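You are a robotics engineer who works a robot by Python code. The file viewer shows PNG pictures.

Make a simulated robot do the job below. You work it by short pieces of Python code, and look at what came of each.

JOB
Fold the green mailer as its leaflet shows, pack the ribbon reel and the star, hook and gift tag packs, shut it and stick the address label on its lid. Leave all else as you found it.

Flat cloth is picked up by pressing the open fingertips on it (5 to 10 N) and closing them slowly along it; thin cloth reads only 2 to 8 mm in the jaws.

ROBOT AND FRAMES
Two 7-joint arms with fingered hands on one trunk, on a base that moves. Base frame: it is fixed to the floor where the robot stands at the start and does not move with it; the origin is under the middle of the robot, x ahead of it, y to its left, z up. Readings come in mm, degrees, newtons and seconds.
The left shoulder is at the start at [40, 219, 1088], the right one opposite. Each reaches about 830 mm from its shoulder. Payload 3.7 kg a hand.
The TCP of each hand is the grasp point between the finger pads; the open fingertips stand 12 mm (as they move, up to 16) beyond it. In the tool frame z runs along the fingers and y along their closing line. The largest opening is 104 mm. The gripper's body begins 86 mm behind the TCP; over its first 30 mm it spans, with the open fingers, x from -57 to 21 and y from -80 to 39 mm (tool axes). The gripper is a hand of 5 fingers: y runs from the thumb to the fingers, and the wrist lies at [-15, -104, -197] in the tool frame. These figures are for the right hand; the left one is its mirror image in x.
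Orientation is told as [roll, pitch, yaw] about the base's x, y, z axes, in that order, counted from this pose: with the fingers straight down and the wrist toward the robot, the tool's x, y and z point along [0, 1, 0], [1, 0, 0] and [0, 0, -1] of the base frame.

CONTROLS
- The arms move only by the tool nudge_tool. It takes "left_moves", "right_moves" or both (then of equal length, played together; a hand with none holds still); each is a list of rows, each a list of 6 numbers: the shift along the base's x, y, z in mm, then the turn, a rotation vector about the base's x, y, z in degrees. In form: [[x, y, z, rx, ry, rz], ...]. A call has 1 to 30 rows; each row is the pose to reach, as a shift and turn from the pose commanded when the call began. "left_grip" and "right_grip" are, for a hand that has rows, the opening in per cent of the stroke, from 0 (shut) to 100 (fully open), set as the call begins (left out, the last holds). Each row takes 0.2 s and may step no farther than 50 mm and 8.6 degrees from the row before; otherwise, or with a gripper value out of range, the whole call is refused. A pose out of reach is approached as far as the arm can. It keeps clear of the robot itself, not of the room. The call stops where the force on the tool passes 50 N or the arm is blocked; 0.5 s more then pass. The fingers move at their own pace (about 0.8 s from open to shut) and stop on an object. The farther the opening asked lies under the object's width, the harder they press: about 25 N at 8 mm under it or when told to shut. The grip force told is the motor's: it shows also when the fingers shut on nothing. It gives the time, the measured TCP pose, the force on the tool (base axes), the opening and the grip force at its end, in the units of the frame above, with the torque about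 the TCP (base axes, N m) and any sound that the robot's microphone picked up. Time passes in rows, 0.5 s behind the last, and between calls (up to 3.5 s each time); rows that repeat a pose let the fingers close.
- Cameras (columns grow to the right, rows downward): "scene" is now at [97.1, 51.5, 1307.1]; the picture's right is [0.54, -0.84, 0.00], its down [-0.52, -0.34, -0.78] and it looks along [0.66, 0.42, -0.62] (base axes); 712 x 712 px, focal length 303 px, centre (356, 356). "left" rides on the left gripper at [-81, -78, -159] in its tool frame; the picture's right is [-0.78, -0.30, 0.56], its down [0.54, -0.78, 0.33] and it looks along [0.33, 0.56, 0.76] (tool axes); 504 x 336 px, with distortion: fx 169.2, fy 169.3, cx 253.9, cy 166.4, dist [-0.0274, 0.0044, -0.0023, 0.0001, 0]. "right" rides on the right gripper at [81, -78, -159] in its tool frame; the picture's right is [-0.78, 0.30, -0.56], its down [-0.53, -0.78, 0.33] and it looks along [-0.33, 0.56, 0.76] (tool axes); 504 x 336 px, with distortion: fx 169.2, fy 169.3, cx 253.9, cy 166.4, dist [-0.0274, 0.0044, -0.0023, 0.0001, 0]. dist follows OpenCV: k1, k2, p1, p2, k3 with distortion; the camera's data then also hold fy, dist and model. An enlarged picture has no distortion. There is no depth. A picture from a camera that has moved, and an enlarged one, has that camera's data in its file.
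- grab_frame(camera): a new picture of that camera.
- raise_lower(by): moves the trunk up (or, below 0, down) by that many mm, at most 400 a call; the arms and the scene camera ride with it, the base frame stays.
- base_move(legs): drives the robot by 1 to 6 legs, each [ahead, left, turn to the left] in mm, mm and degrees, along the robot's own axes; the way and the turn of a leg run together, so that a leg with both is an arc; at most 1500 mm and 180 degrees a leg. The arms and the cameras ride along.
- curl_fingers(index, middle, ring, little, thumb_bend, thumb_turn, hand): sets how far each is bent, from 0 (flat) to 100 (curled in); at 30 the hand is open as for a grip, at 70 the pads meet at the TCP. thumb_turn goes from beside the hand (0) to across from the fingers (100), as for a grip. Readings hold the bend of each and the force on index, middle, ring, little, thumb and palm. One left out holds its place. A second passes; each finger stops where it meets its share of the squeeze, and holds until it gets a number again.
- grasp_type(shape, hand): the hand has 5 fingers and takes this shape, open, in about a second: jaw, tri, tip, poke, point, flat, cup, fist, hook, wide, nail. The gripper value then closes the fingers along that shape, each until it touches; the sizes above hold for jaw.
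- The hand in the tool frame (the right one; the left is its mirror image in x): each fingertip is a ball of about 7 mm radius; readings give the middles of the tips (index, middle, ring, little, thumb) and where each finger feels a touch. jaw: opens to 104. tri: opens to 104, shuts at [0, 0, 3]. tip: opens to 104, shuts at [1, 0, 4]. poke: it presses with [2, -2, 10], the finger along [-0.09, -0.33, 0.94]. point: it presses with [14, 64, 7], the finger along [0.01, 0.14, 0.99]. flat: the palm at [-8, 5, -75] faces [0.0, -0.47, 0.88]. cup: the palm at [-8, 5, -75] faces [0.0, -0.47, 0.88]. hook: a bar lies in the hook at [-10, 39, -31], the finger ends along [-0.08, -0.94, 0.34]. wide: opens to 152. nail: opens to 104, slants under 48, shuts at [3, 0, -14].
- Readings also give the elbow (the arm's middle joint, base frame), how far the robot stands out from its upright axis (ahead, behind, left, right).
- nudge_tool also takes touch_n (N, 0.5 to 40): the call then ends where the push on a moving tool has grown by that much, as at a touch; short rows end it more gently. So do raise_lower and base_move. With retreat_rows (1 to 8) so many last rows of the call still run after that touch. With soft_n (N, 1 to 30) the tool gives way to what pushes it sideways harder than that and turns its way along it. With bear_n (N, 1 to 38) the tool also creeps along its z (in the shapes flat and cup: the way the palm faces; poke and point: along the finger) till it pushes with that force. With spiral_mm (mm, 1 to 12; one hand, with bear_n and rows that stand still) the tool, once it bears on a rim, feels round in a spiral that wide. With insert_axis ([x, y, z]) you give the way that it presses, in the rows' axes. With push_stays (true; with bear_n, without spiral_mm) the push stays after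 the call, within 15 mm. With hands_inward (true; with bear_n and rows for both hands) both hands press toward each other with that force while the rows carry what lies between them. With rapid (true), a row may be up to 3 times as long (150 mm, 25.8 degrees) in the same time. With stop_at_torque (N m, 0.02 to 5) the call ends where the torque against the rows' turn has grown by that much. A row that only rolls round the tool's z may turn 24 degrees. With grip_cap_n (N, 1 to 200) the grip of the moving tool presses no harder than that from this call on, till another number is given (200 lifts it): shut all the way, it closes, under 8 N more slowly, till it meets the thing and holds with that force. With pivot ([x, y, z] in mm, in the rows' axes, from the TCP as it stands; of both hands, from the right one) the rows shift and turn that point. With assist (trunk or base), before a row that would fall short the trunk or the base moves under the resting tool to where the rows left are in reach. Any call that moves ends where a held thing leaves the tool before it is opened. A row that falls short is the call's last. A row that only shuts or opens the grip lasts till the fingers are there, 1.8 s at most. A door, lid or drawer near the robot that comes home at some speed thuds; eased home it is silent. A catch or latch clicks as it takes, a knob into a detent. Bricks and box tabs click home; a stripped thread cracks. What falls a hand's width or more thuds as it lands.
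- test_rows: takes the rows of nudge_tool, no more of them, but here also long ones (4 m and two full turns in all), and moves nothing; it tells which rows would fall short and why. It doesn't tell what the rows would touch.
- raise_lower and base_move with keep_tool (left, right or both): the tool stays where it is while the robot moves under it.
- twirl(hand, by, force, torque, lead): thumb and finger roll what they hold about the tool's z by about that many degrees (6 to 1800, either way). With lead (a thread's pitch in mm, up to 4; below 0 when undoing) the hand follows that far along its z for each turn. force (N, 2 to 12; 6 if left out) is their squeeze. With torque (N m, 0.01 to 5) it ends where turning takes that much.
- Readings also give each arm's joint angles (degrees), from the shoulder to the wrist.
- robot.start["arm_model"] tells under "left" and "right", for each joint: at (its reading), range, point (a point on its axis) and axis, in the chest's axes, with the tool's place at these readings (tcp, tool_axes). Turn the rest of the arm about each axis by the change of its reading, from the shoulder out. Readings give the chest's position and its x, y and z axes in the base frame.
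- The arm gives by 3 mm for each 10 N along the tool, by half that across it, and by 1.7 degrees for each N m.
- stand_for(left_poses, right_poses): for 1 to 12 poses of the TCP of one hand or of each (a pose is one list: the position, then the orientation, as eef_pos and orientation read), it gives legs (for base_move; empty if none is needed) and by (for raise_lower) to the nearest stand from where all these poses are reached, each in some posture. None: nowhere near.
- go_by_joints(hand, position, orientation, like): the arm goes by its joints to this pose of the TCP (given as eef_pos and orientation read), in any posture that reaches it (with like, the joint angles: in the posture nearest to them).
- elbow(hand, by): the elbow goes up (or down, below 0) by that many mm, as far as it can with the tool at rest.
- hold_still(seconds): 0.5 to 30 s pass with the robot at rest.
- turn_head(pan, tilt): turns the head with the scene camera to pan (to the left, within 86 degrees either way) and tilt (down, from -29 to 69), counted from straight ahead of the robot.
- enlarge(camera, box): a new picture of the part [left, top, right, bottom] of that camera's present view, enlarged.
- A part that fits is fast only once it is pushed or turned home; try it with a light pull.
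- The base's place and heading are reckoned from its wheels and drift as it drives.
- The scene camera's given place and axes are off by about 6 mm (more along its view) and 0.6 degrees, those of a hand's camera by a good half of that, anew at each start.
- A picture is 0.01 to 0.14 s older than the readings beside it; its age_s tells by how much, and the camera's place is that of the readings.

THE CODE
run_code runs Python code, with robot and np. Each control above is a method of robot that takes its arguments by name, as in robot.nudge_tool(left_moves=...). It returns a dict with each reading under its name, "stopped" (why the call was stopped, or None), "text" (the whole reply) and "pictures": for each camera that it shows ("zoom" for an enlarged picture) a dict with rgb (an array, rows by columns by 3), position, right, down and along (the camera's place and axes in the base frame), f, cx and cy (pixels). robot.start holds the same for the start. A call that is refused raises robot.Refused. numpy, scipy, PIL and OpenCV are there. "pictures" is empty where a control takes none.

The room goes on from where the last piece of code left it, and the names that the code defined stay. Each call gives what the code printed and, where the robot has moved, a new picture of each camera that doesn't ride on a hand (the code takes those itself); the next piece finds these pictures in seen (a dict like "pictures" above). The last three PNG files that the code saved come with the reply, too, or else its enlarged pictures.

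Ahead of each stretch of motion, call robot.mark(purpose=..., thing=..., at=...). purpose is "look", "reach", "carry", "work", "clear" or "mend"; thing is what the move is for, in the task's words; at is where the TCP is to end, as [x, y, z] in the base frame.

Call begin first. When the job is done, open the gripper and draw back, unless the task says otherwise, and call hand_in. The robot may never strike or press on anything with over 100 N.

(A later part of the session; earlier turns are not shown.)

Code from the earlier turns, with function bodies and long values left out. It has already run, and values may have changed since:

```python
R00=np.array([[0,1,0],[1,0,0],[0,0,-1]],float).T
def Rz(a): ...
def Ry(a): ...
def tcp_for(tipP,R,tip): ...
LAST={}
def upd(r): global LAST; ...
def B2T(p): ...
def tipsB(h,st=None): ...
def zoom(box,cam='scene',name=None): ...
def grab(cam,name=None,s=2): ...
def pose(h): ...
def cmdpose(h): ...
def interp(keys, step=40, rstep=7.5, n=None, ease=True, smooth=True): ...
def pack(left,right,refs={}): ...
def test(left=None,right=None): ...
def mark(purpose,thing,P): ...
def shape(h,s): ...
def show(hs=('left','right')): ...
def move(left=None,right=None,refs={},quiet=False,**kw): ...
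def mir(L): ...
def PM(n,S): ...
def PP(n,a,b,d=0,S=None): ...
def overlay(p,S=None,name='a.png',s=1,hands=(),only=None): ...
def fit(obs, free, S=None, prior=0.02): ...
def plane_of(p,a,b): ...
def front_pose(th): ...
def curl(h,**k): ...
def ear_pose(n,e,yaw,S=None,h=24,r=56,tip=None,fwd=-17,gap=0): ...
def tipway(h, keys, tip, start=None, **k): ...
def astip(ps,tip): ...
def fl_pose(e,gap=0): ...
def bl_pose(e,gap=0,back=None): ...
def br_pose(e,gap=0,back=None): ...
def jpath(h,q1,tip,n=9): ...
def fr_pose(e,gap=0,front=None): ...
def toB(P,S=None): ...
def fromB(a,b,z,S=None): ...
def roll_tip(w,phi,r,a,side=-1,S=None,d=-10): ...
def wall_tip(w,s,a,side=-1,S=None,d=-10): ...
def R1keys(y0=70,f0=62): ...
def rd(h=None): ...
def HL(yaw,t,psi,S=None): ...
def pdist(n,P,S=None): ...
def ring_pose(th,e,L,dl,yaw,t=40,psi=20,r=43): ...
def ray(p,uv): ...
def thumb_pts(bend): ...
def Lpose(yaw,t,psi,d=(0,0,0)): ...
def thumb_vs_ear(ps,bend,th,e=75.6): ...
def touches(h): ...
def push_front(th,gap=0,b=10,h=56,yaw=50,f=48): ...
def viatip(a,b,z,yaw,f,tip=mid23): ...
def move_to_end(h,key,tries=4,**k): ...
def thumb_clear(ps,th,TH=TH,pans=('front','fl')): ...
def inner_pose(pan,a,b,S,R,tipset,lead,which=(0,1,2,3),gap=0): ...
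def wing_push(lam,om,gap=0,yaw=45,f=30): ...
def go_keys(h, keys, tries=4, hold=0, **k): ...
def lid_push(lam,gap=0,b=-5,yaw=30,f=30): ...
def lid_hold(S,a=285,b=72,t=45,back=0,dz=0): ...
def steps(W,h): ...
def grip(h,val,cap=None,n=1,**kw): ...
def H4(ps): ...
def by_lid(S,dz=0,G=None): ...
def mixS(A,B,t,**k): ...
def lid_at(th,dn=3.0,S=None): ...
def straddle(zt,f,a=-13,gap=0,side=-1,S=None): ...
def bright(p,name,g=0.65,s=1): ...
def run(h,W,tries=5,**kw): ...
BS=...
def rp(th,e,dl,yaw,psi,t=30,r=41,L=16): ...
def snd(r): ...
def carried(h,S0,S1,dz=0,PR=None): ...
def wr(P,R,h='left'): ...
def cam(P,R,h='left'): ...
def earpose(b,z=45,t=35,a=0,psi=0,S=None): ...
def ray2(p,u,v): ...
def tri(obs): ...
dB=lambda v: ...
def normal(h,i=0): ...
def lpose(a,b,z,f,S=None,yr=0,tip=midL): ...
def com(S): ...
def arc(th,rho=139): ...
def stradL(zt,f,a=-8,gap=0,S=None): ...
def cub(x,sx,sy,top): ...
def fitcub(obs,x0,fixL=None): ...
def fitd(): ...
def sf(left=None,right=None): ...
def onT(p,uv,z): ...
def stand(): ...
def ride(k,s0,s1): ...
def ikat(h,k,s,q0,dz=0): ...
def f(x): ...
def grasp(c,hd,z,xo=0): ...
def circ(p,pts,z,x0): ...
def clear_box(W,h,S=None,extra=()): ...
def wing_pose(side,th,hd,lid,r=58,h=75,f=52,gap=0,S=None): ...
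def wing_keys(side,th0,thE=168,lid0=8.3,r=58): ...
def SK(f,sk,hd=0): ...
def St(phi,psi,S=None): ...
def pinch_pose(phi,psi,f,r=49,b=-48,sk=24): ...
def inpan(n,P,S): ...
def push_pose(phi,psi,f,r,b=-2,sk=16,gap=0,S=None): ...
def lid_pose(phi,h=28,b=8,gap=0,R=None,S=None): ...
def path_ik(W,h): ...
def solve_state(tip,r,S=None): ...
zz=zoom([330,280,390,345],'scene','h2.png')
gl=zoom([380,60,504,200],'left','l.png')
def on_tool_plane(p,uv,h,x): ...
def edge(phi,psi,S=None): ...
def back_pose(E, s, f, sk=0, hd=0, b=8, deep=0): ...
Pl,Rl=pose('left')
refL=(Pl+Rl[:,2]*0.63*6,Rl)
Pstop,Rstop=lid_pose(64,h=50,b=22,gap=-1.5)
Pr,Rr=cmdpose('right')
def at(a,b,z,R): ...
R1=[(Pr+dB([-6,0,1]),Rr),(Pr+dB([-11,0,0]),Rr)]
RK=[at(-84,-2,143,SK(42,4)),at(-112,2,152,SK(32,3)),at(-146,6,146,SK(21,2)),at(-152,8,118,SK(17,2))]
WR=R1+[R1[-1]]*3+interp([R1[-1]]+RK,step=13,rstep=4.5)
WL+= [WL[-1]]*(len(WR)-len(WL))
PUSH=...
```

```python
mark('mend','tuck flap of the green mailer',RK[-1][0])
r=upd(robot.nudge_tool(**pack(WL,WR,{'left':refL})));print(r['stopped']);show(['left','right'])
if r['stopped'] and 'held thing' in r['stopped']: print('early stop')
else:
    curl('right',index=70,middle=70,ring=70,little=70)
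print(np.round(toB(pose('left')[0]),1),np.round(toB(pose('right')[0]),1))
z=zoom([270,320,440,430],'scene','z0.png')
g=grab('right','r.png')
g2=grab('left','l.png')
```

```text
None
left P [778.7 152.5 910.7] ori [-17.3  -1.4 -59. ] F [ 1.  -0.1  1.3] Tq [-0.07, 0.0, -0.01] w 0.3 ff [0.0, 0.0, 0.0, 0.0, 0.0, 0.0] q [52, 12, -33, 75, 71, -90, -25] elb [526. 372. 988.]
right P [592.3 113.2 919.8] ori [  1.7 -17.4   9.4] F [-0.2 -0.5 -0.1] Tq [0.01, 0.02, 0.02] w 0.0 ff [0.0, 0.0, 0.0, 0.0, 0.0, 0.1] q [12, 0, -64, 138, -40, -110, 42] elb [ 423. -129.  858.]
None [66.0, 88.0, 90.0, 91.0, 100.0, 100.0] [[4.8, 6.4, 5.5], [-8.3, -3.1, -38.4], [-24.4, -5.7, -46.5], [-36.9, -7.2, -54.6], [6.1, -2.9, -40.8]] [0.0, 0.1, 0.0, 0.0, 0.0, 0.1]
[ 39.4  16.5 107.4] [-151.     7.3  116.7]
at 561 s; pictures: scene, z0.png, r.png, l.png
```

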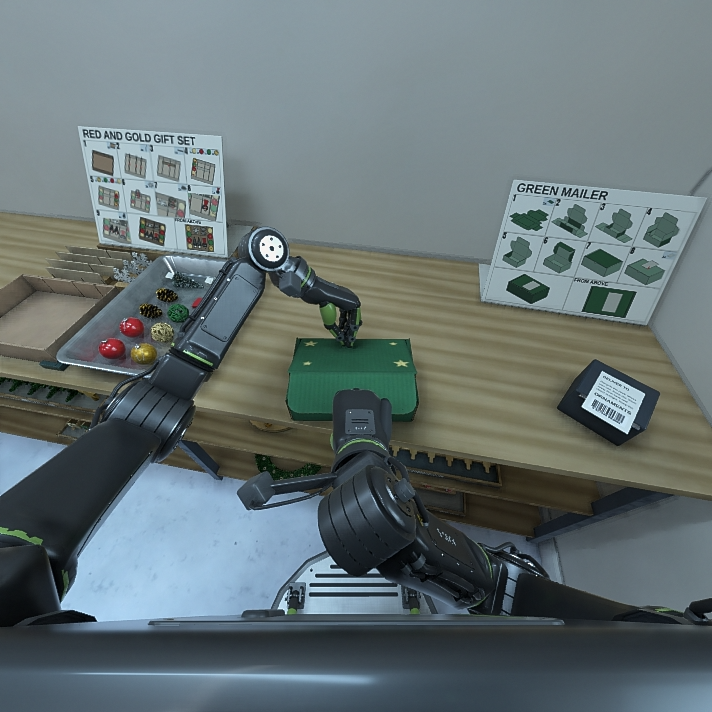

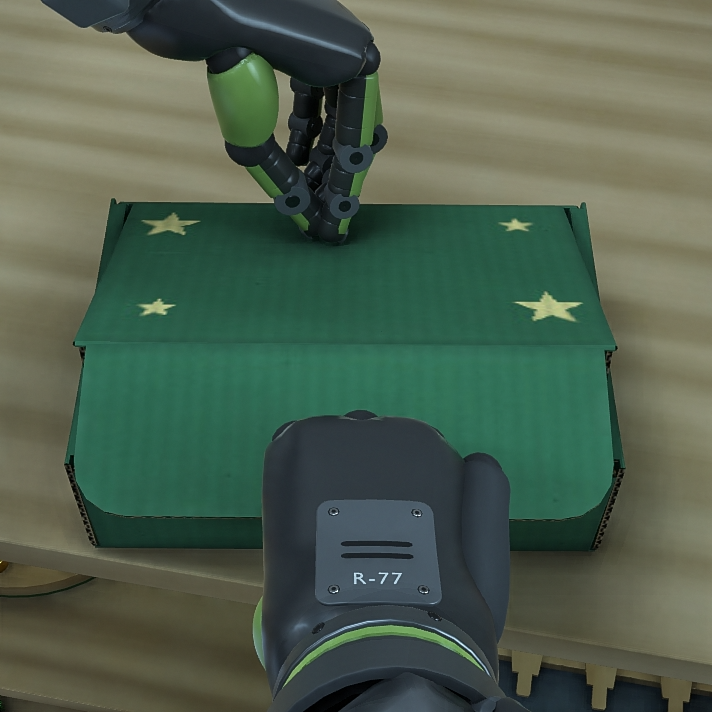

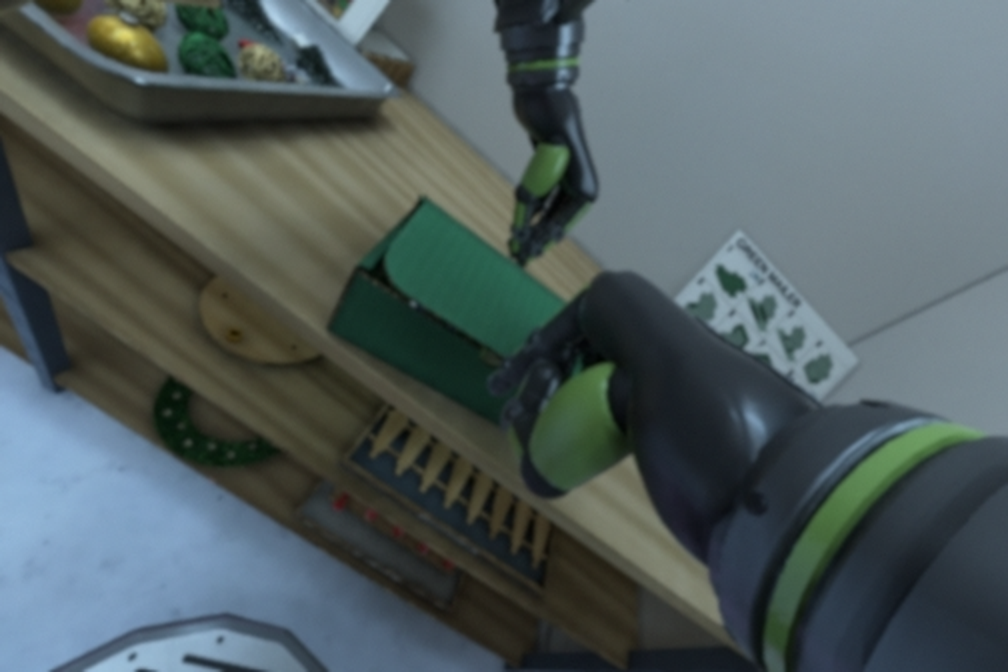

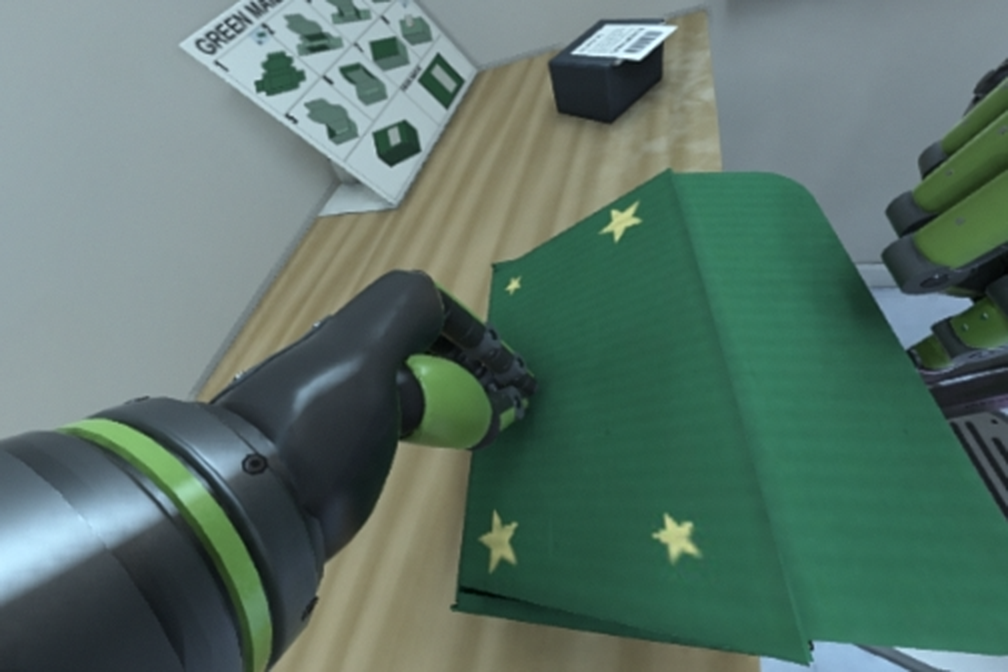

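```python
r=robot.grab_frame(camera='left');print(r['text'][:1500])
g2=grab('left','l.png')
gz=zoom([200,130,330,260],'right','r.png')
```

```text
taken
at 561 s; pictures: l.png, r.png
```

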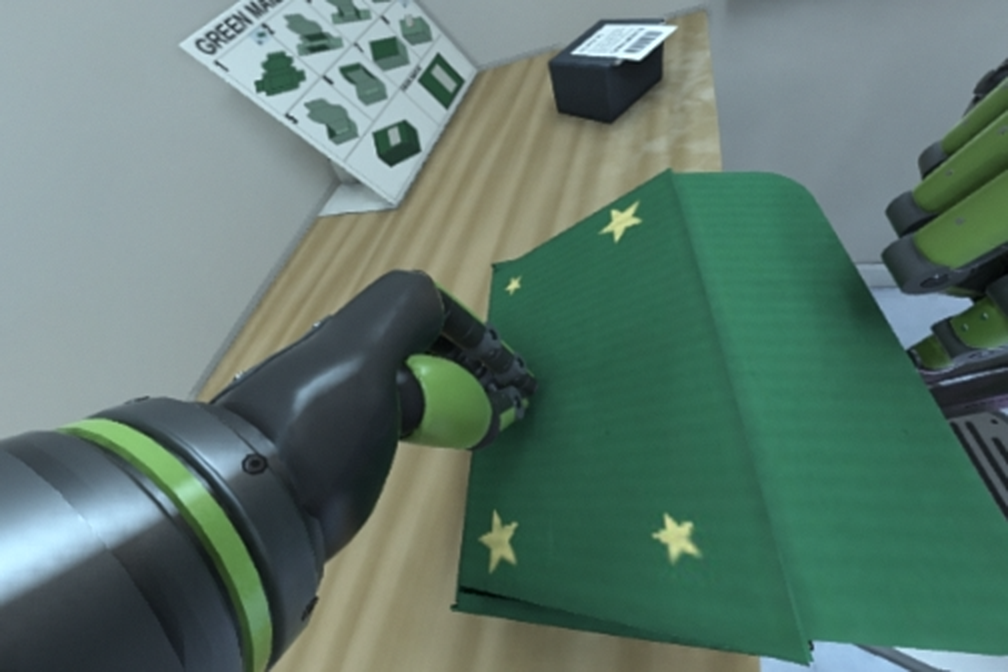

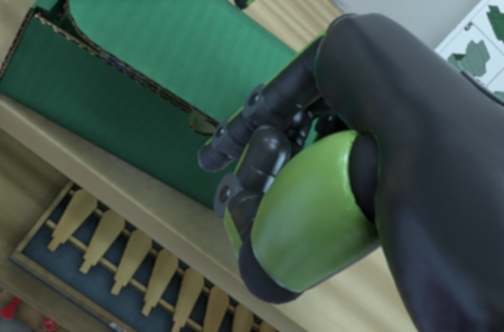

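```python
Pup,Rup=at(-150,7,146,SK(24,2))
W=interp([cmdpose('right'),(Pup,Rup)],step=12)
test(right=W)
mark('mend','tuck flap of the green mailer',Pup)
r=move(right=W)
shape('right','jaw')
W=[(Pup,Rup)]*3+interp([(Pup,Rup),at(-151,8,116,SK(18,2))],step=10)
r=move(right=W+[W[-1]],right_grip=0,grip_cap_n=25)
P,R=pose('right');print(np.round(toB(P),1),[np.round(R.T@(B2T(t)-P),1) for t in tipsB('right')]);show(['left'])
z=zoom([270,320,440,430],'scene','z0.png')
gz=zoom([150,90,330,230],'right','r.png')
g2=grab('left','l.png')
```

```text
TEST: every row is in reach
right fingertips at the last pose, as now bent (base frame): [[417.0, 447.0, 948.0], [411.0, 418.0, 984.0], [418.0, 402.0, 988.0], [423.0, 390.0, 996.0], [399.0, 427.0, 986.0]]
right P [594.1 113.3 950.8] ori [  2.  -23.7   9.3] F [-0.6  0.8  0.5] Tq [-0.0, 0.01, 0.01] w 34.3 ff [0.0, 0.1, 0.0, 0.0, 0.0, 0.0] q [13, -2, -67, 140, -46, -109, 39] elb [ 424. -122.  862.]
None [31.0, 33.0, 35.0, 38.0, 32.0, 97.0] [[7.0, 56.4, 2.9], [-10.4, 55.4, 4.1], [-27.8, 53.7, 1.1], [-44.2, 50.0, -16.1], [0.2, -57.7, 3.1]]
right P [590.5 114.2 919.3] ori [  1.9 -18.3   9.1] F [-0.  -0.6  1. ] Tq [-0.01, -0.01, 0.01] w 64.2 ff [0.0, 0.7, 0.0, 0.1, 0.1, 0.0] q [10, -1, -64, 138, -42, -108, 41] elb [ 408. -130.  855.]
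[-152.6    8.9  116. ] [array([ 7. , 56.4,  2.9]), array([-10.3,  31.7,   4.1]), array([-27.5,  26.6,   0.1]), array([-42.2,  31. , -12.3]), array([  0.9, -34.4,   3.3])]
left P [777.2 151.5 908.9] ori [-17.2  -1.4 -59.2] F [-0.1 -0.1  0.3] Tq [0.02, 0.01, -0.01] w 0.3 ff [0.0, 0.0, 0.0, 0.1, 0.0, 0.0] q [52, 12, -33, 75, 71, -90, -25] elb [526. 370. 989.]
at 566 s; pictures: scene, z0.png, r.png, l.png
```

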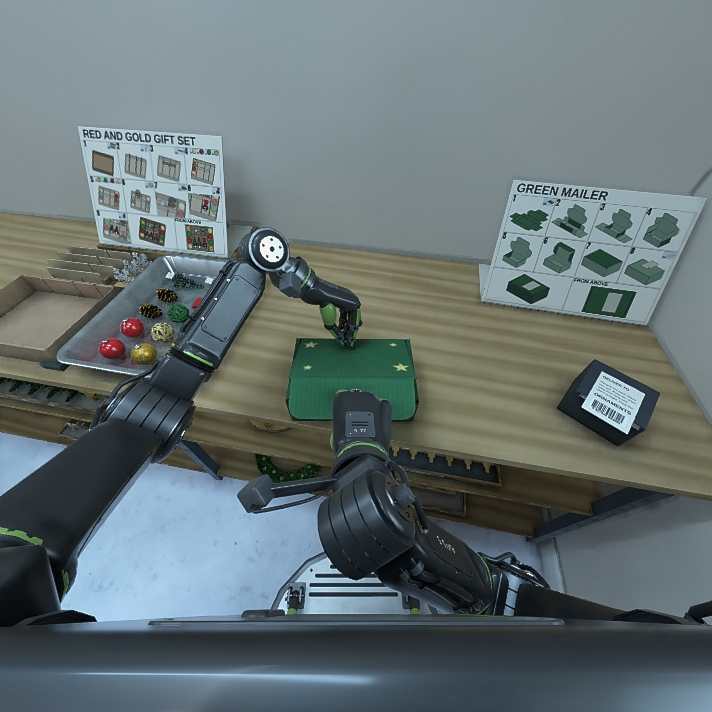

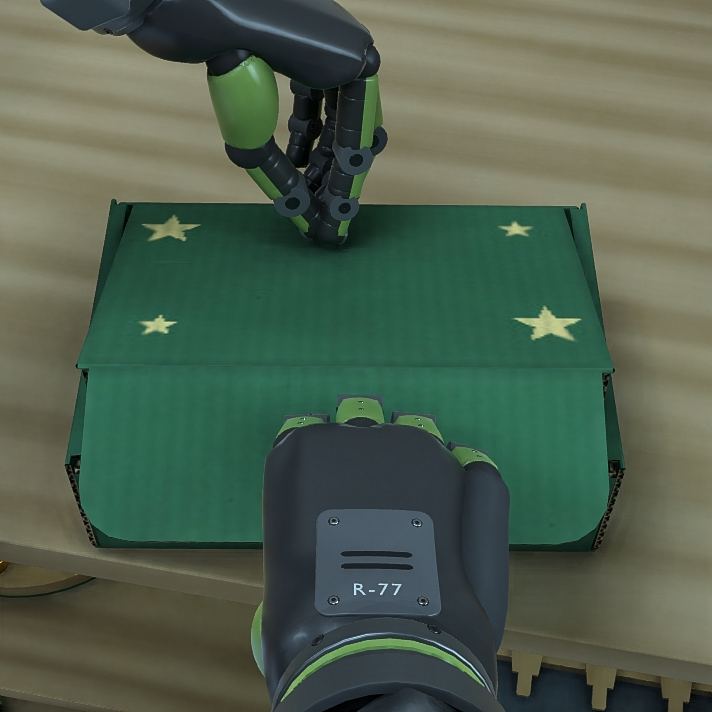

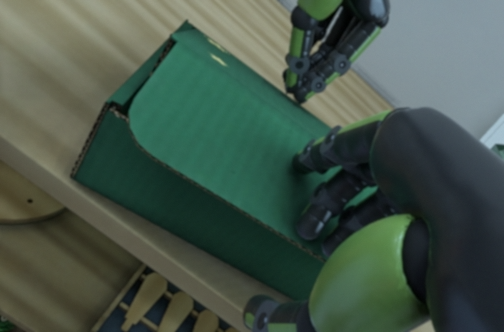

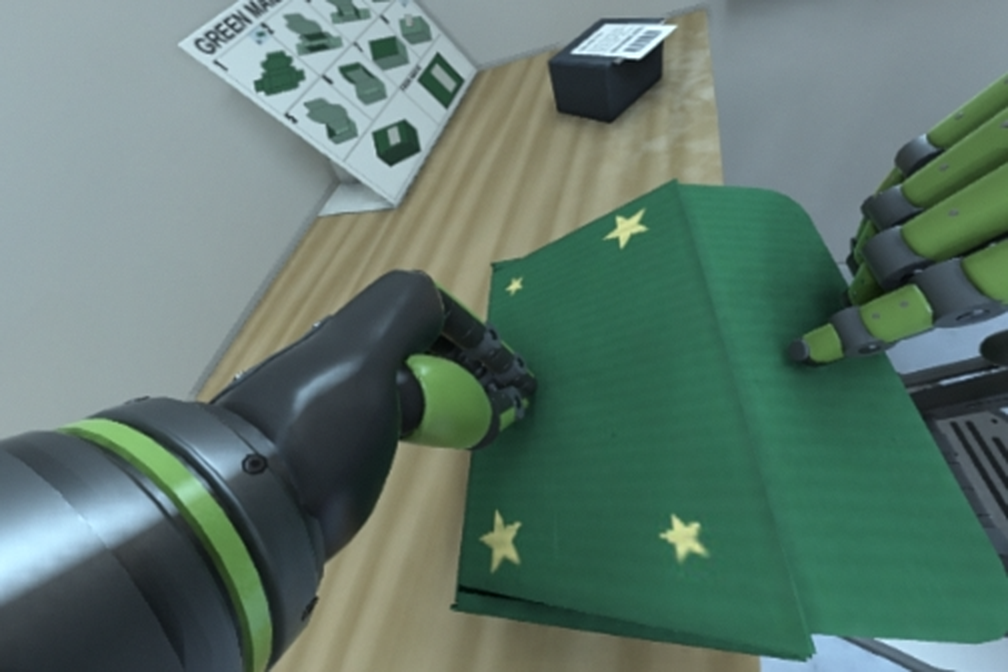

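```python
Pu,Ru=at(-153,8,137,SK(20,2))
W=interp([cmdpose('right'),(Pu,Ru)],n=2,ease=False)
r=move(right=W+[W[-1]]*3,right_grip=0,grip_cap_n=200)
P,R=pose('right');print(np.round(toB(P),1),[np.round(R.T@(B2T(t)-P),1) for t in tipsB('right')],LAST['right_bend'],LAST['right_gripper_force'])
gz=zoom([150,90,330,230],'right','r.png')
g2=grab('left','l.png')
```

```text
right P [590.8 114.  940. ] ori [  2.1 -19.7   9.2] F [0.1 0.8 0.6] Tq [0.02, -0.01, -0.02] w 0.9 ff [0.1, 0.0, 0.0, 0.0, 0.0, 0.0] q [14, -2, -66, 139, -42, -112, 40] elb [ 426. -120.  861.]
[-152.3    8.6  136.7] [array([ 6.1, 18.7,  3.5]), array([-10.6,   2.4,   3.5]), array([-26.5,   3.2,   0.7]), array([-42.8,   5.7, -12. ]), array([ 1.4, -1.6,  2.2])] [61.0, 71.0, 71.0, 71.0, 70.0, 100.0] 0.1
at 570 s; pictures: scene, r.png, l.png
```

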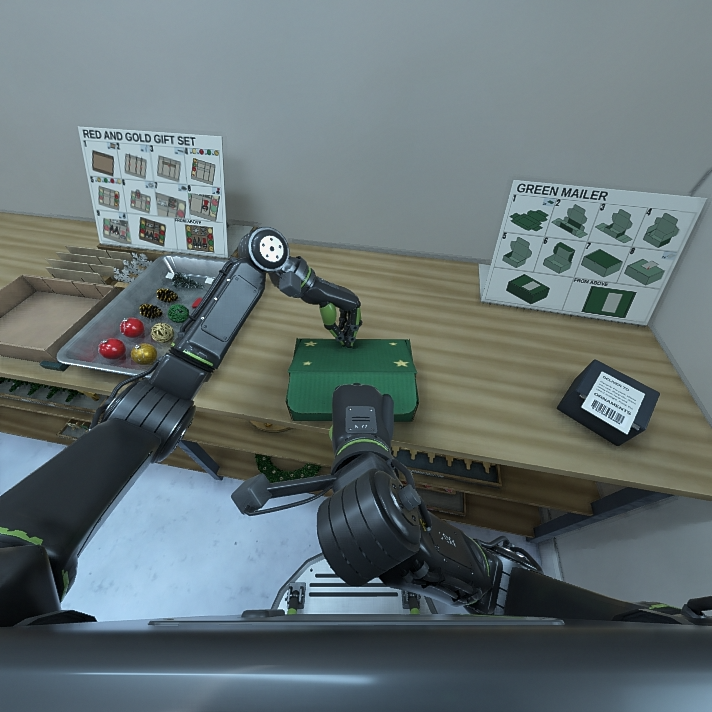

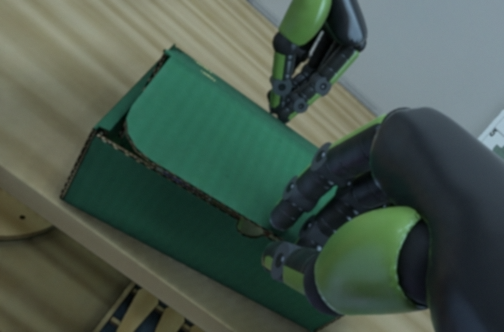

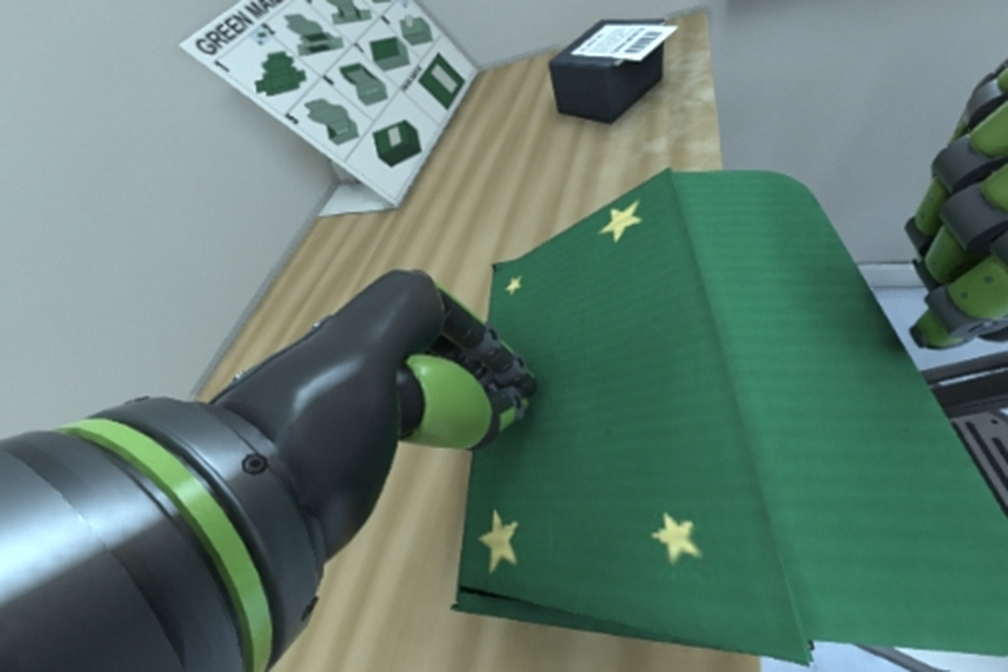

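```python
z=zoom([270,320,440,430],'scene','z0.png')
gz=zoom([150,90,330,230],'right','r.png')
g2=grab('left','l.png')
obs=[(z,'lid',305,109.5,(75,343),-3),(z,'lid',305,-109.5,(617,347),-3),(z,'tuck',376,60,(190,518),-3),(z,'front',-154,117.5,(70,470),-1.5),(z,'front',-154,-117.5,(617,474),-1.5),
     (z,'back',154,117.5,(113,200),-1.5),(z,'back',154,-117.5,(582,204),-1.5),(z,'base',-77.5,120.5,(93,545),-3),(z,'base',-77.5,-120.5,(597,549),-3),
     (g2,'lid',305,-109.5,(669/2,168/2),-3),(g2,'lid',305,109.5,(808/2,664/2),-3),(g2,'back',154,-117.5,(493/2,264/2),-3),(g2,'back',154,117.5,(453/2,607/2),-3),(g2,'tuck',371,-99,(795/2,180/2),-3),
     (gz,'lid',305,109.5,(174,45),-3),(gz,'tuck',371,99,(127,124),-1.5),(gz,'front',-154,117.5,(96,131),-1.5),(gz,'base',-77.5,120.5,(61,197),-3)]
S1=St(64,40)
S1=fit(obs,['u','v','yaw','back','lid','tuck','front'],S1);print(S1['back']+S1['lid']-90)
overlay(gz,S1,'a.png',s=2,only=('lid','tuck','front'))
print(np.round(toB(PP('tuck',376,0,-1.5,S1)),1))
```

```text
{'u': 742.8, 'v': 130.4, 'yaw': 9.2, 'back': 91.8, 'lid': 62.6, 'tuck': 37.8, 'front': 86.9} res [ 0.4 -2.6 -3.6 -2.4 -5.1 -4.6  5.2  0.5 -4.1  0.4  6.7  6.  -6.5  5.7  3.7  0.9 -4.9  0.4 -1.2 -1.  -3.  -0.9 -0.7  1.5 -0.5 -3.8 -0.4 -4.3 -7.3
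  3.3  0.2  8.2  2.2  3.1  0.3  1.2]
64.39628523620212
[-130.2    0.4  125.2]
at 570 s; pictures: r.png, l.png, a.png
```

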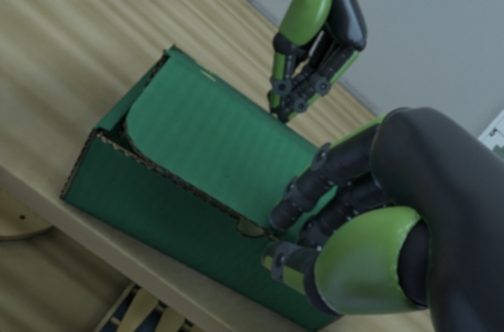

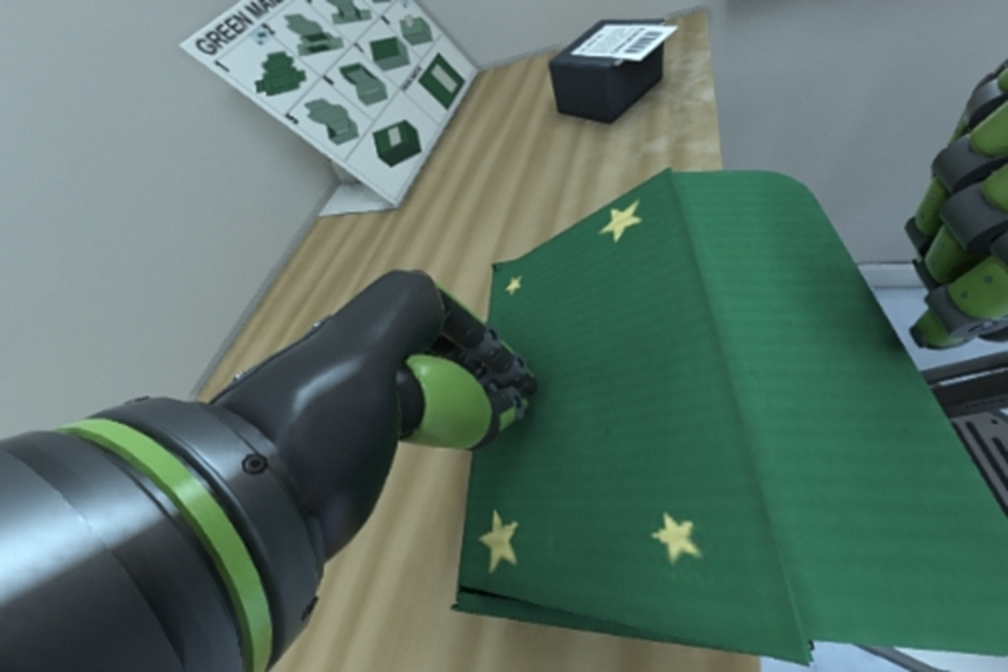

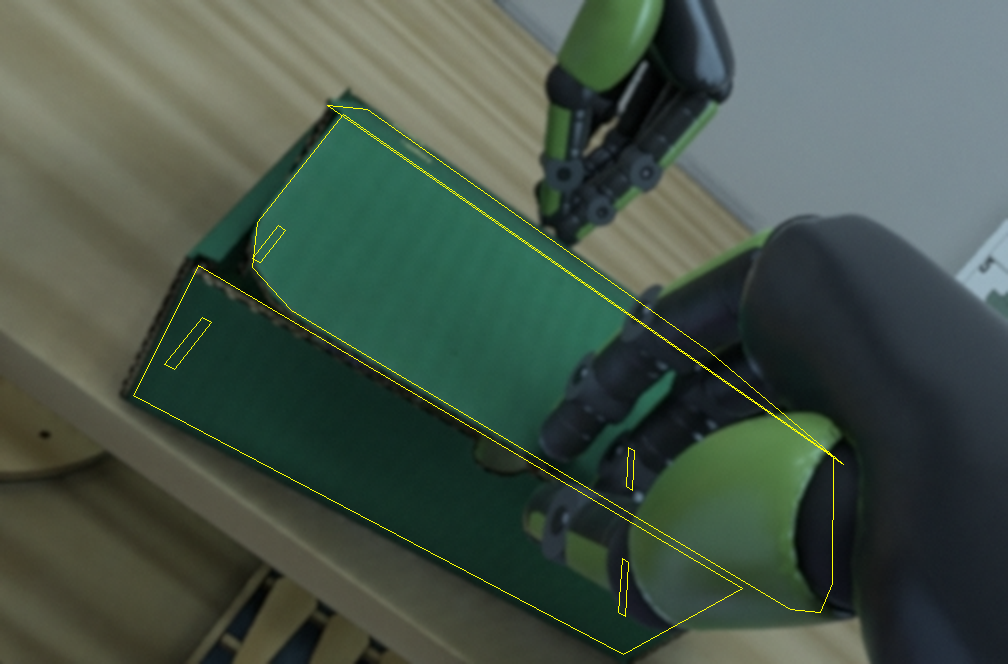

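```python
r=grip('right',14,n=1)
P,R=pose('right');print([np.round(R.T@(B2T(t)-P),1) for t in tipsB('right')],LAST['right_bend'])
```

```text
None t 570.8 w 12.8 gf 0.0
right P [590.8 114.1 940.1] ori [  2.1 -19.7   9.2] F [ 0.9 -0.   1.2] Tq [0.0, -0.03, -0.01] w 12.8 ff [0.0, 0.0, 0.0, 0.0, 0.0, 0.1] q [14, -2, -66, 139, -42, -112, 40] elb [ 426. -120.  861.]
[] [0.0, 0.0, 0.0, 0.0, 0.0, 0.1] [64.0, 65.0, 65.0, 64.0, 65.0, 100.0] [-0.4, -15.5, 3.0]
[array([ 4.9, 15.4,  4.4]), array([-10.6,  13.5,   4.1]), array([-27.3,  14.1,  -0.4]), array([-43.1,  16.8, -11.9]), array([ -0.4, -15.5,   3. ])] [64.0, 65.0, 65.0, 64.0, 65.0, 100.0]
at 571 s; pictures: scene
```

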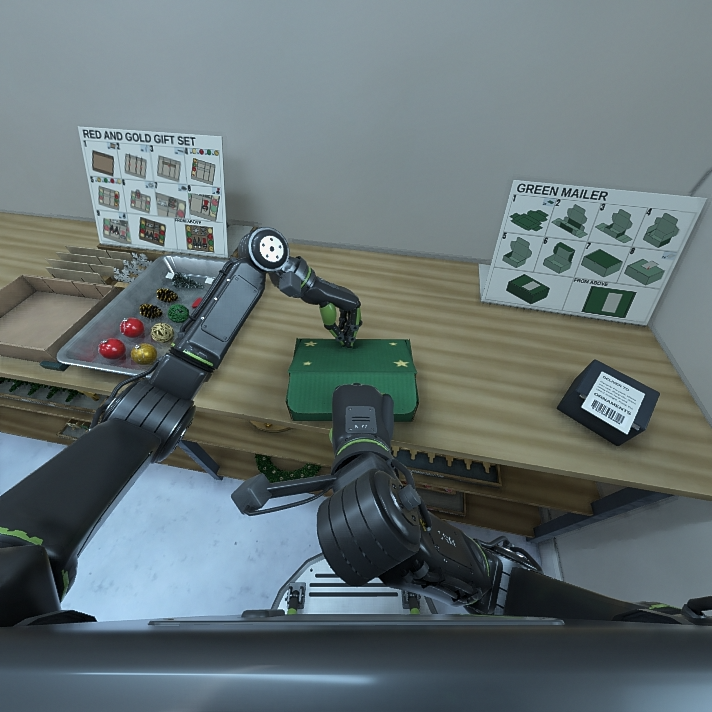

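```python
BS.update(u=742.6,v=130.2,yaw=9.2,back=91.0,front=86.8);Y=BS['yaw']
Pu,Ru=cmdpose('right')
P0=back_pose(edge(64.4,38),14,18,sk=2,deep=-7)
print(np.round(toB(P0[0]),1))
mark('work','tuck flap of the green mailer',PUSH[-1][0])
W=[(Pu,Ru)]+interp([(Pu,Ru),(0.5*(Pu+P0[0])+dB([-2,0,0]),P0[1]),P0],n=4,ease=False)
r=move(right=W,right_grip=0)
P,R=pose('right');tp=[np.round(R.T@(B2T(t)-P),1) for t in tipsB('right')];print(np.round(toB(P),1),tp)
ST=[((64.4,38),14,18,0),((60,55),21,18,1),((55,78),21,19,2),((52,95),18,20,3),((51,107),15,22,3)]
PUSH=[back_pose(edge(*s),sv,f,sk=2,deep=dp) for s,sv,f,dp in ST]
def stop(phi): return lid_pose(phi,h=50,b=22,gap=-1.5)
print(np.round(toB(stop(64.4)[0]),1),np.round(toB(cmdpose('left')[0]),1))
def both(i0,i1,n):
    ts=np.linspace(i0,i1,n+1)[1:];WR=[];WL=[]
    for t in ts:
        k=np.arange(len(ST));v=[np.interp(t,k,[x[0][0] for x in ST]),np.interp(t,k,[x[0][1] for x in ST])]+[np.interp(t,k,[x[j] for x in ST]) for j in (1,2,3)]
        WR.append(back_pose(edge(v[0],v[1]),v[2],v[3],sk=2,deep=v[4]));WL.append(stop(v[0]))
    return WL,WR
if max(t[1] for t in tp[:3])<9:
    WL,WR=both(0,2,9);WL=[stop(64.4)]+WL;WR=[PUSH[0]]+WR
    r=move(left=WL+[WL[-1]],right=WR+[WR[-1]]);touches('right')
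z=zoom([270,320,440,430],'scene','z0.png')
gz=zoom([150,90,330,230],'right','r.png')
g2=grab('left','l.png')
```

```text
[-149.7    8.3  111.8]
right P [594.  111.3 914.3] ori [  2.1 -18.1   9.2] F [-2.2  0.2  1.1] Tq [-0.02, -0.02, 0.02] w 0.3 ff [0.1, 1.2, 0.0, 0.0, 0.0, 0.0] q [11, 1, -64, 137, -40, -108, 43] elb [ 416. -137.  857.]
[-149.7    5.1  111. ] [array([3.5, 6.5, 5.3]), array([-11.9,   3.4,   2.7]), array([-27.7,   3.8,   0.2]), array([-43.4,   5.9, -11.7]), array([-1.5,  0.3,  1.2])]
[ 37.8  15.  106. ] [ 38.4  15.2 107.4]
left P [784.6 151.2 914.9] ori [-16.8  -1.6 -59.1] F [ 0.2 -0.2 -0.1] Tq [-0.01, 0.03, -0.02] w 0.3 ff [0.0, 0.0, 0.0, 0.0, 0.0, 0.0] q [53, 12, -33, 74, 71, -90, -26] elb [526. 367. 991.]
right P [629.6 121.4 896.3] ori [  1.9 -18.9   9.1] F [-0.5 -0.4  1.6] Tq [-0.03, 0.01, 0.01] w 0.3 ff [0.0, 0.0, 0.0, 0.1, 0.1, 0.0] q [13, 3, -60, 131, -35, -100, 46] elb [ 429. -148.  860.]
[] [0.0, 0.0, 0.0, 0.1, 0.1, 0.0] [71.0, 71.0, 71.0, 71.0, 72.0, 100.0] [-1.8, 5.5, -1.2]
at 577 s; pictures: scene, z0.png, r.png, l.png
```

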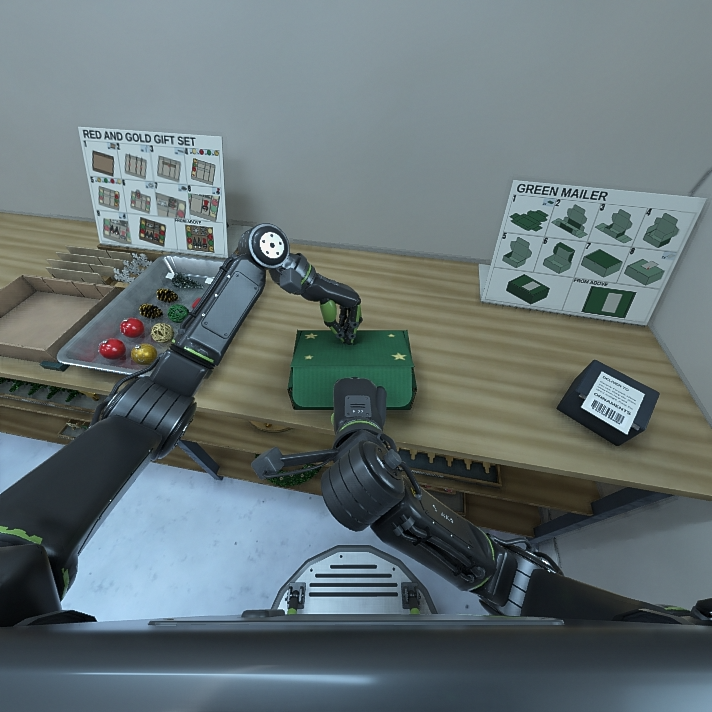

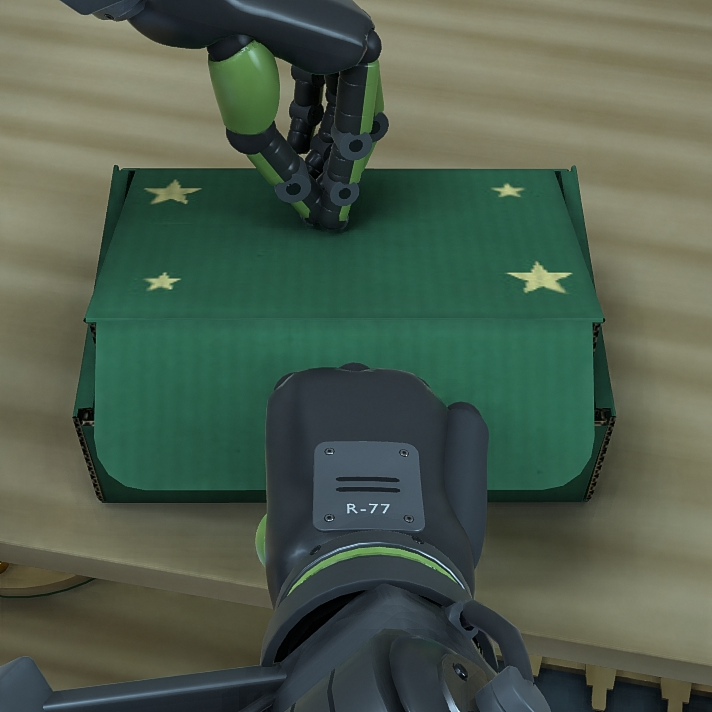

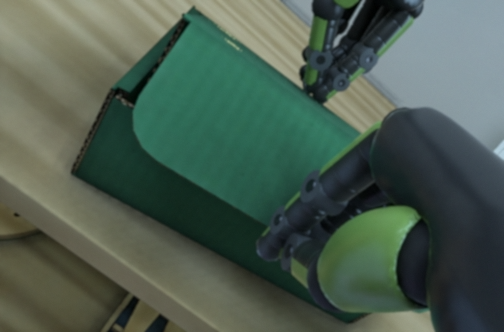

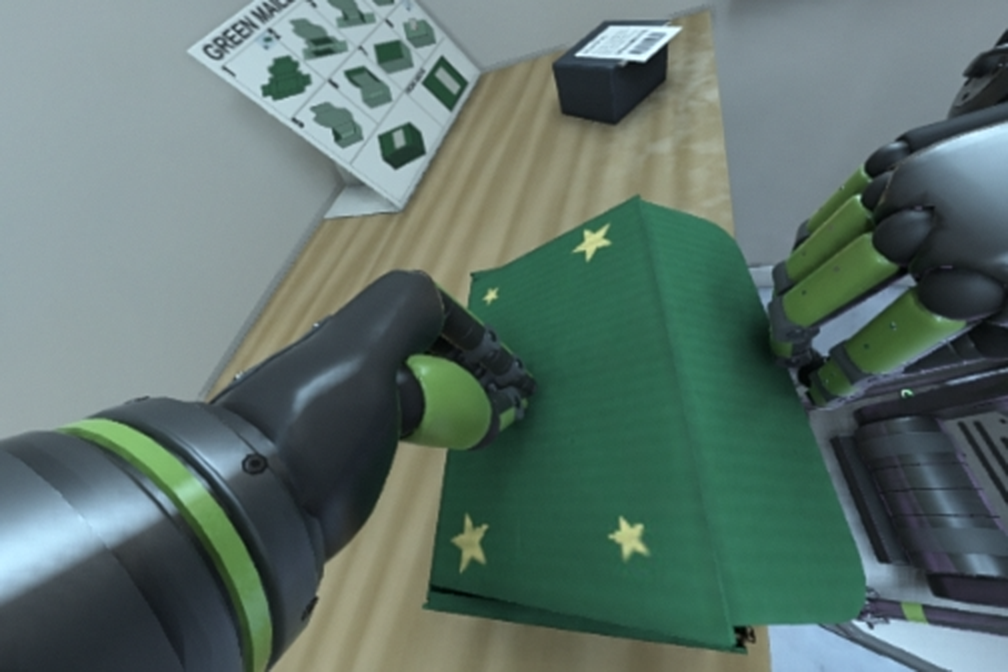

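```python
obs=[(z,'lid',305,109.5,(86,319),-3),(z,'lid',305,-109.5,(605,319),-3),(z,'tuck',376,60,(195,490),-3),(z,'front',-154,117.5,(79,421),-1.5),(z,'front',-154,-117.5,(610,421),-1.5),
     (z,'back',154,117.5,(117,166),-1.5),(z,'back',154,-117.5,(574,166),-1.5),(z,'base',-77.5,120.5,(100,501),-3),(z,'base',-77.5,-120.5,(589,501),-3),
     (g2,'lid',305,-109.5,(638/2,195/2),-3),(g2,'lid',305,109.5,(737/2,650/2),-3),(g2,'back',154,-117.5,(472/2,274/2),-3),(g2,'back',154,117.5,(425/2,607/2),-3),(g2,'tuck',371,-99,(728/2,234/2),-3),(g2,'tuck',371,99,(858/2,610/2),-3),
     (gz,'lid',305,109.5,(186,12),-3),(gz,'tuck',371,99,(135,131),-1.5),(gz,'front',-154,117.5,(112,91),-1.5),(gz,'base',-77.5,120.5,(72,173),-3)]
S1=St(66,48);S1['u']+=24
S1=fit(obs,['u','v','yaw','back','lid','tuck','front'],S1);print(S1['back']+S1['lid']-90)
overlay(gz,S1,'a.png',s=2,only=('lid','tuck','front'));overlay(z,S1,'b.png',only=('lid','tuck','front','base'))
P,R=pose('right');E=PP('tuck',376,-3,-1.5,S1);print(np.round(toB(E,S1),1),np.round(R.T@(E-P),1),np.round(toB(P,S1),1))
print([inpan('lid',B2T(t),S1) for t in tipsB('left')])
zr=zoom([380,130,504,230],'left','l.png')
```

```text
{'u': 768.0, 'v': 135.6, 'yaw': 9.6, 'back': 91.3, 'lid': 67.6, 'tuck': 56.3, 'front': 87.5} res [-1.1 -2.5 -4.4 -1.2  4.6 -1.1  3.  -0.  -6.4  0.9  5.5  4.7 -7.4  6.3  2.1 -0.1 -4.5  0.6 -0.5  0.2 -5.8 -0.3 -0.3  1.5 -0.8 -3.9 -0.4  0.   2.5
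 -1.1 -0.4  1.1 -4.   2.1  4.9  5.5  0.2  1.8]
68.88835362816383
[-123.1   -3.    88.4] [-12.1  13.4   9. ] [-138.8    9.    93. ]
[array([223.7,   7.1, -11.8]), array([207.8,  12.6, -13. ]), array([193.1,  17.7, -17. ]), array([180.2,  23.4, -29.9]), array([218.3,  14.2, -13.5])]
at 579 s; pictures: a.png, b.png, l.png
```

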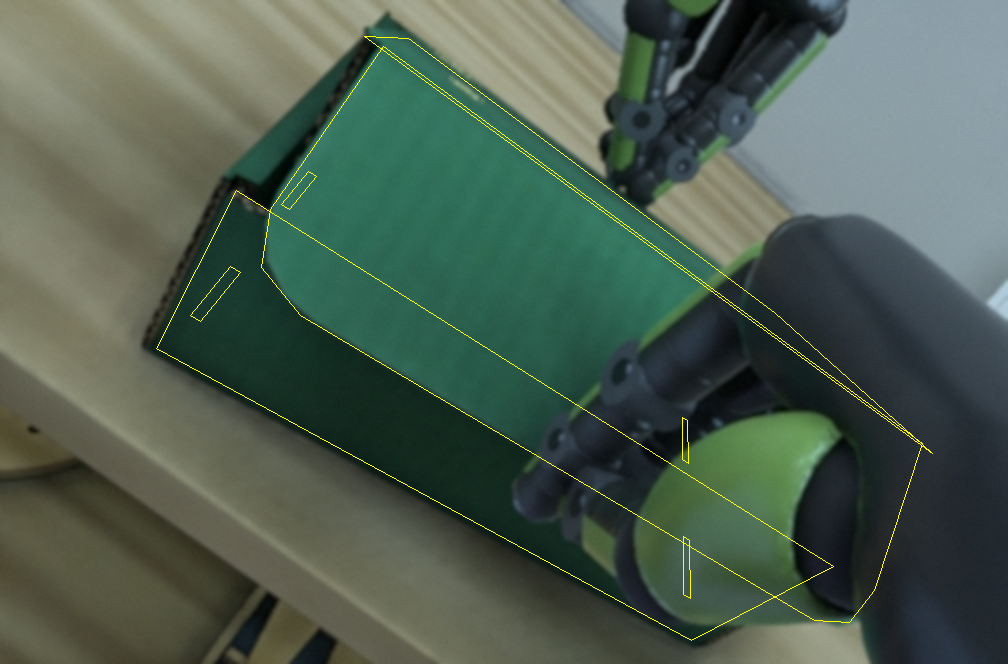

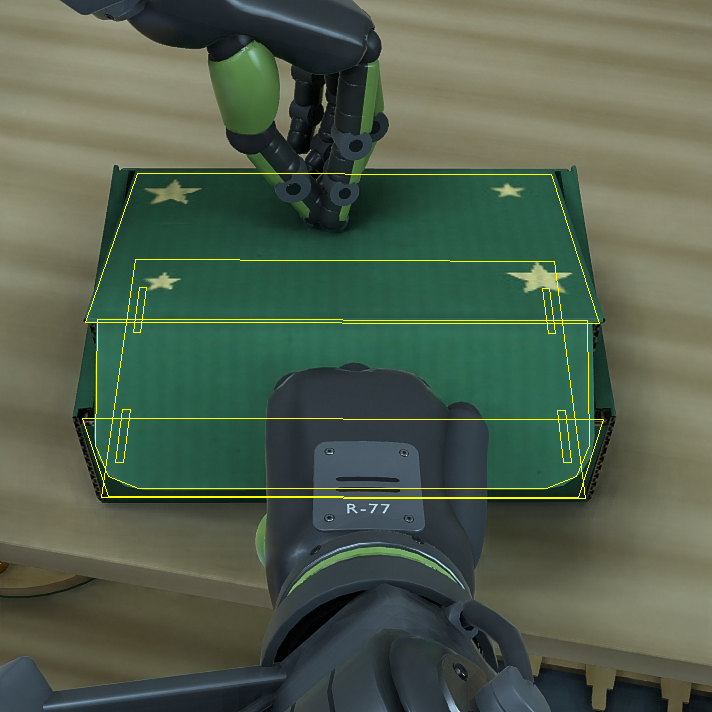

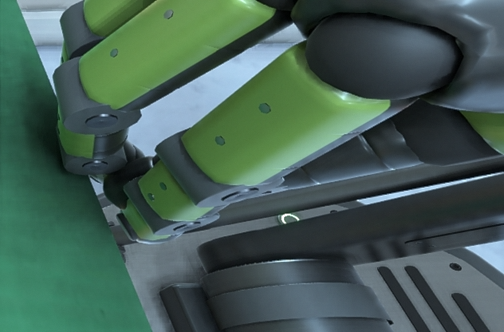

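```python
for nm,uv,x in (('iPIP',(248,192),17),('iDIP',(180,228),14),('mPIP',(98,121),-2),('mDIP',(92,167),-3),('mMCP',(385,65),-8)):
    print(nm,on_tool_plane(zr,uv,'right',x))
# check with the left hand, seen from its side by the scene camera and the right camera
zz=zoom([325,285,385,350],'scene','h2.png')
gq=zoom([240,60,320,150],'right','h.png')
```

```text
iPIP [ 17.   18.9 -39.2]
iDIP [ 14.    8.7 -11. ]
mPIP [ -2.   42.3 -36.2]
mDIP [ -3.   26.  -11.5]
mMCP [ -8.   -7.7 -55.9]
at 582 s; pictures: h2.png, h.png
```

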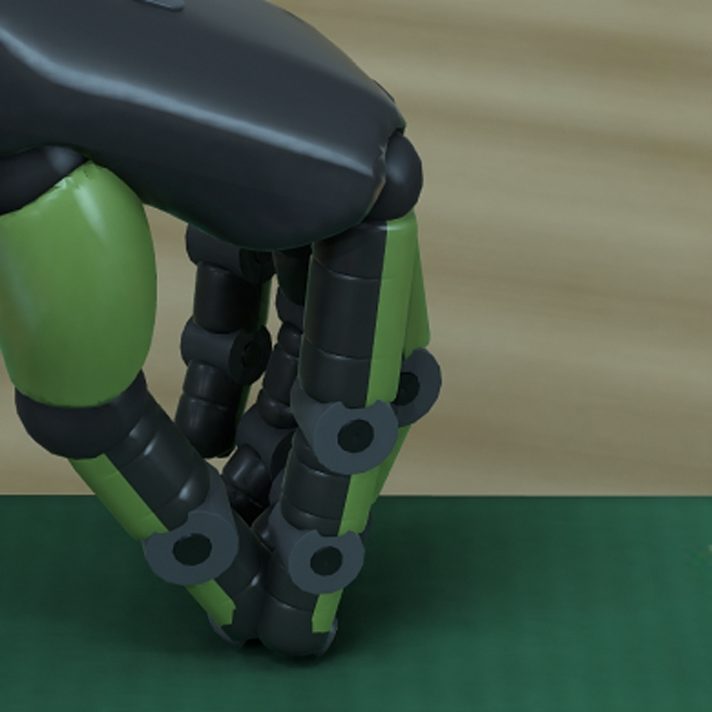

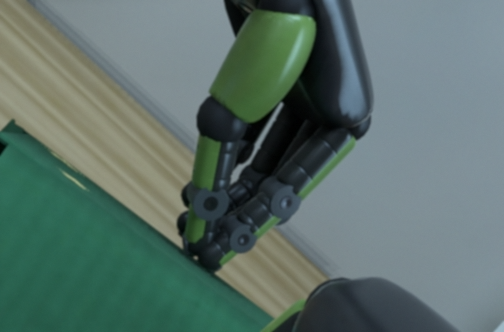

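```python
for nm,uv,x in (('iPIP',(355,436),-19),('iDIP',(325,560),-16),('mPIP',(406,385),-1),('mPIP',(406,385),2),('mback',(440,385),8),('mback2',(375,515),10),('iback',(397,440),-10),('iback2',(362,562),-8)):
    print(nm,on_tool_plane(zz,uv,'left',x))
print(LAST['right_touch'] if 'right_touch' in LAST else None)
```

```text
iPIP [-19.   17.1 -35.6]
iDIP [-16.    9.2 -11.3]
mPIP [ -1.   33.1 -32.3]
mPIP [  2.   34.  -30.6]
mback [  8.   42.4 -25.2]
mback2 [10.  27.2 -1.2]
iback [-10.   27.3 -27.2]
iback2 [-8.  18.2 -3.5]
[None, [-14.8, 22.3, 1.2], None, None, None]
at 582 s; pictures: none, as the robot has not moved
```

```python
BS.update(u=768.0,v=135.5,yaw=9.55,back=91.0,front=87.2);Y=BS['yaw']
Rlid=Rz(Y)@Ry(18)@Rz(-70)@Ry(-8)@R00
def stop(phi,gap=-2): return lid_pose(phi,h=45,b=16,gap=gap,R=Rlid)
def surf_pose(E,up,f=36,deep=0,b=-3):
    # the edge E bears on the middle finger's back, 'up' mm above the TCP
    prof=np.array([(9,8),(24,-1),(41,-26)],float);c,s=np.cos(np.radians(f)),np.sin(np.radians(f))
    fw=prof[:,0]*c+prof[:,1]*s;u=prof[:,0]*s-prof[:,1]*c
    return E+dB([deep-np.interp(up,u,fw),b+11,-up]),SK(f,1)
E0=edge(69,55)+[0,0,2]
Pa,Ra=surf_pose(E0,32,deep=-1)
print(np.round(toB(E0),1),np.round(toB(Pa),1),np.round(toB(stop(69)[0]),1),np.round(toB(pose('left')[0]),1))
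WR=interp([cmdpose('right'),surf_pose(E0,12,f=27,deep=-1),(Pa,Ra)],n=8)
Pl,Rl=cmdpose('left');Ps,Rs=stop(69)
WL=interp([(Pl,Rl),(Ps+[0,0,4],Rs),(Ps,Rs)],n=4,ease=False)
WR=[cmdpose('right')]*3+WR;WL=WL+[WL[-1]]*(len(WR)-len(WL))
test(left=WL,right=WR)
mark('mend','tuck flap of the green mailer',Pa)
r=move(left=WL+[WL[-1]],right=WR+[WR[-1]]);touches('right')
z=zoom([270,310,440,420],'scene','z0.png')
gz=zoom([150,70,330,230],'right','r.png')
g2=grab('left','l.png')
```

```text
[-123.7    0.    91.4] [-143.     8.    59.4] [ 40.2   8.9 100.3] [ 19.   12.8 111.6]
TEST: every row is in reach
left fingertips at the last pose, as now bent (base frame): [[567.0, 583.0, 902.0], [573.0, 599.0, 898.0], [580.0, 613.0, 896.0], [590.0, 630.0, 903.0], [566.0, 593.0, 902.0]]
right fingertips at the last pose, as now bent (base frame): [[436.0, 470.0, 861.0], [451.0, 458.0, 863.0], [461.0, 447.0, 865.0], [468.0, 432.0, 876.0], [443.0, 464.0, 867.0]]
left P [804.5 150.7 902.9] ori [-17.   -1.5 -59.1] F [-0.6 -0.2  0.6] Tq [0.01, 0.05, 0.0] w 0.3 ff [0.1, 0.0, 0.0, 0.1, 0.0, 0.1] q [56, 9, -34, 65, 71, -88, -30] elb [ 539.  354. 1004.]
right P [626.9 121.  861.8] ori [  1.1 -35.9   9.7] F [-0.9  0.6  0.9] Tq [-0.01, 0.02, 0.02] w 0.3 ff [0.1, 0.9, 0.0, 0.0, 0.0, 0.0] q [8, 13, -72, 125, -56, -85, 63] elb [ 414. -207.  858.]
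['right_touch: [-, [-13.3, 19.1, 1.3], -, -, -]'] [0.1, 0.9, 0.0, 0.0, 0.0, 0.0] [71.0, 71.0, 71.0, 71.0, 72.0, 100.0] [-1.8, 5.5, -1.2]
at 587 s; pictures: scene, z0.png, r.png, l.png
```

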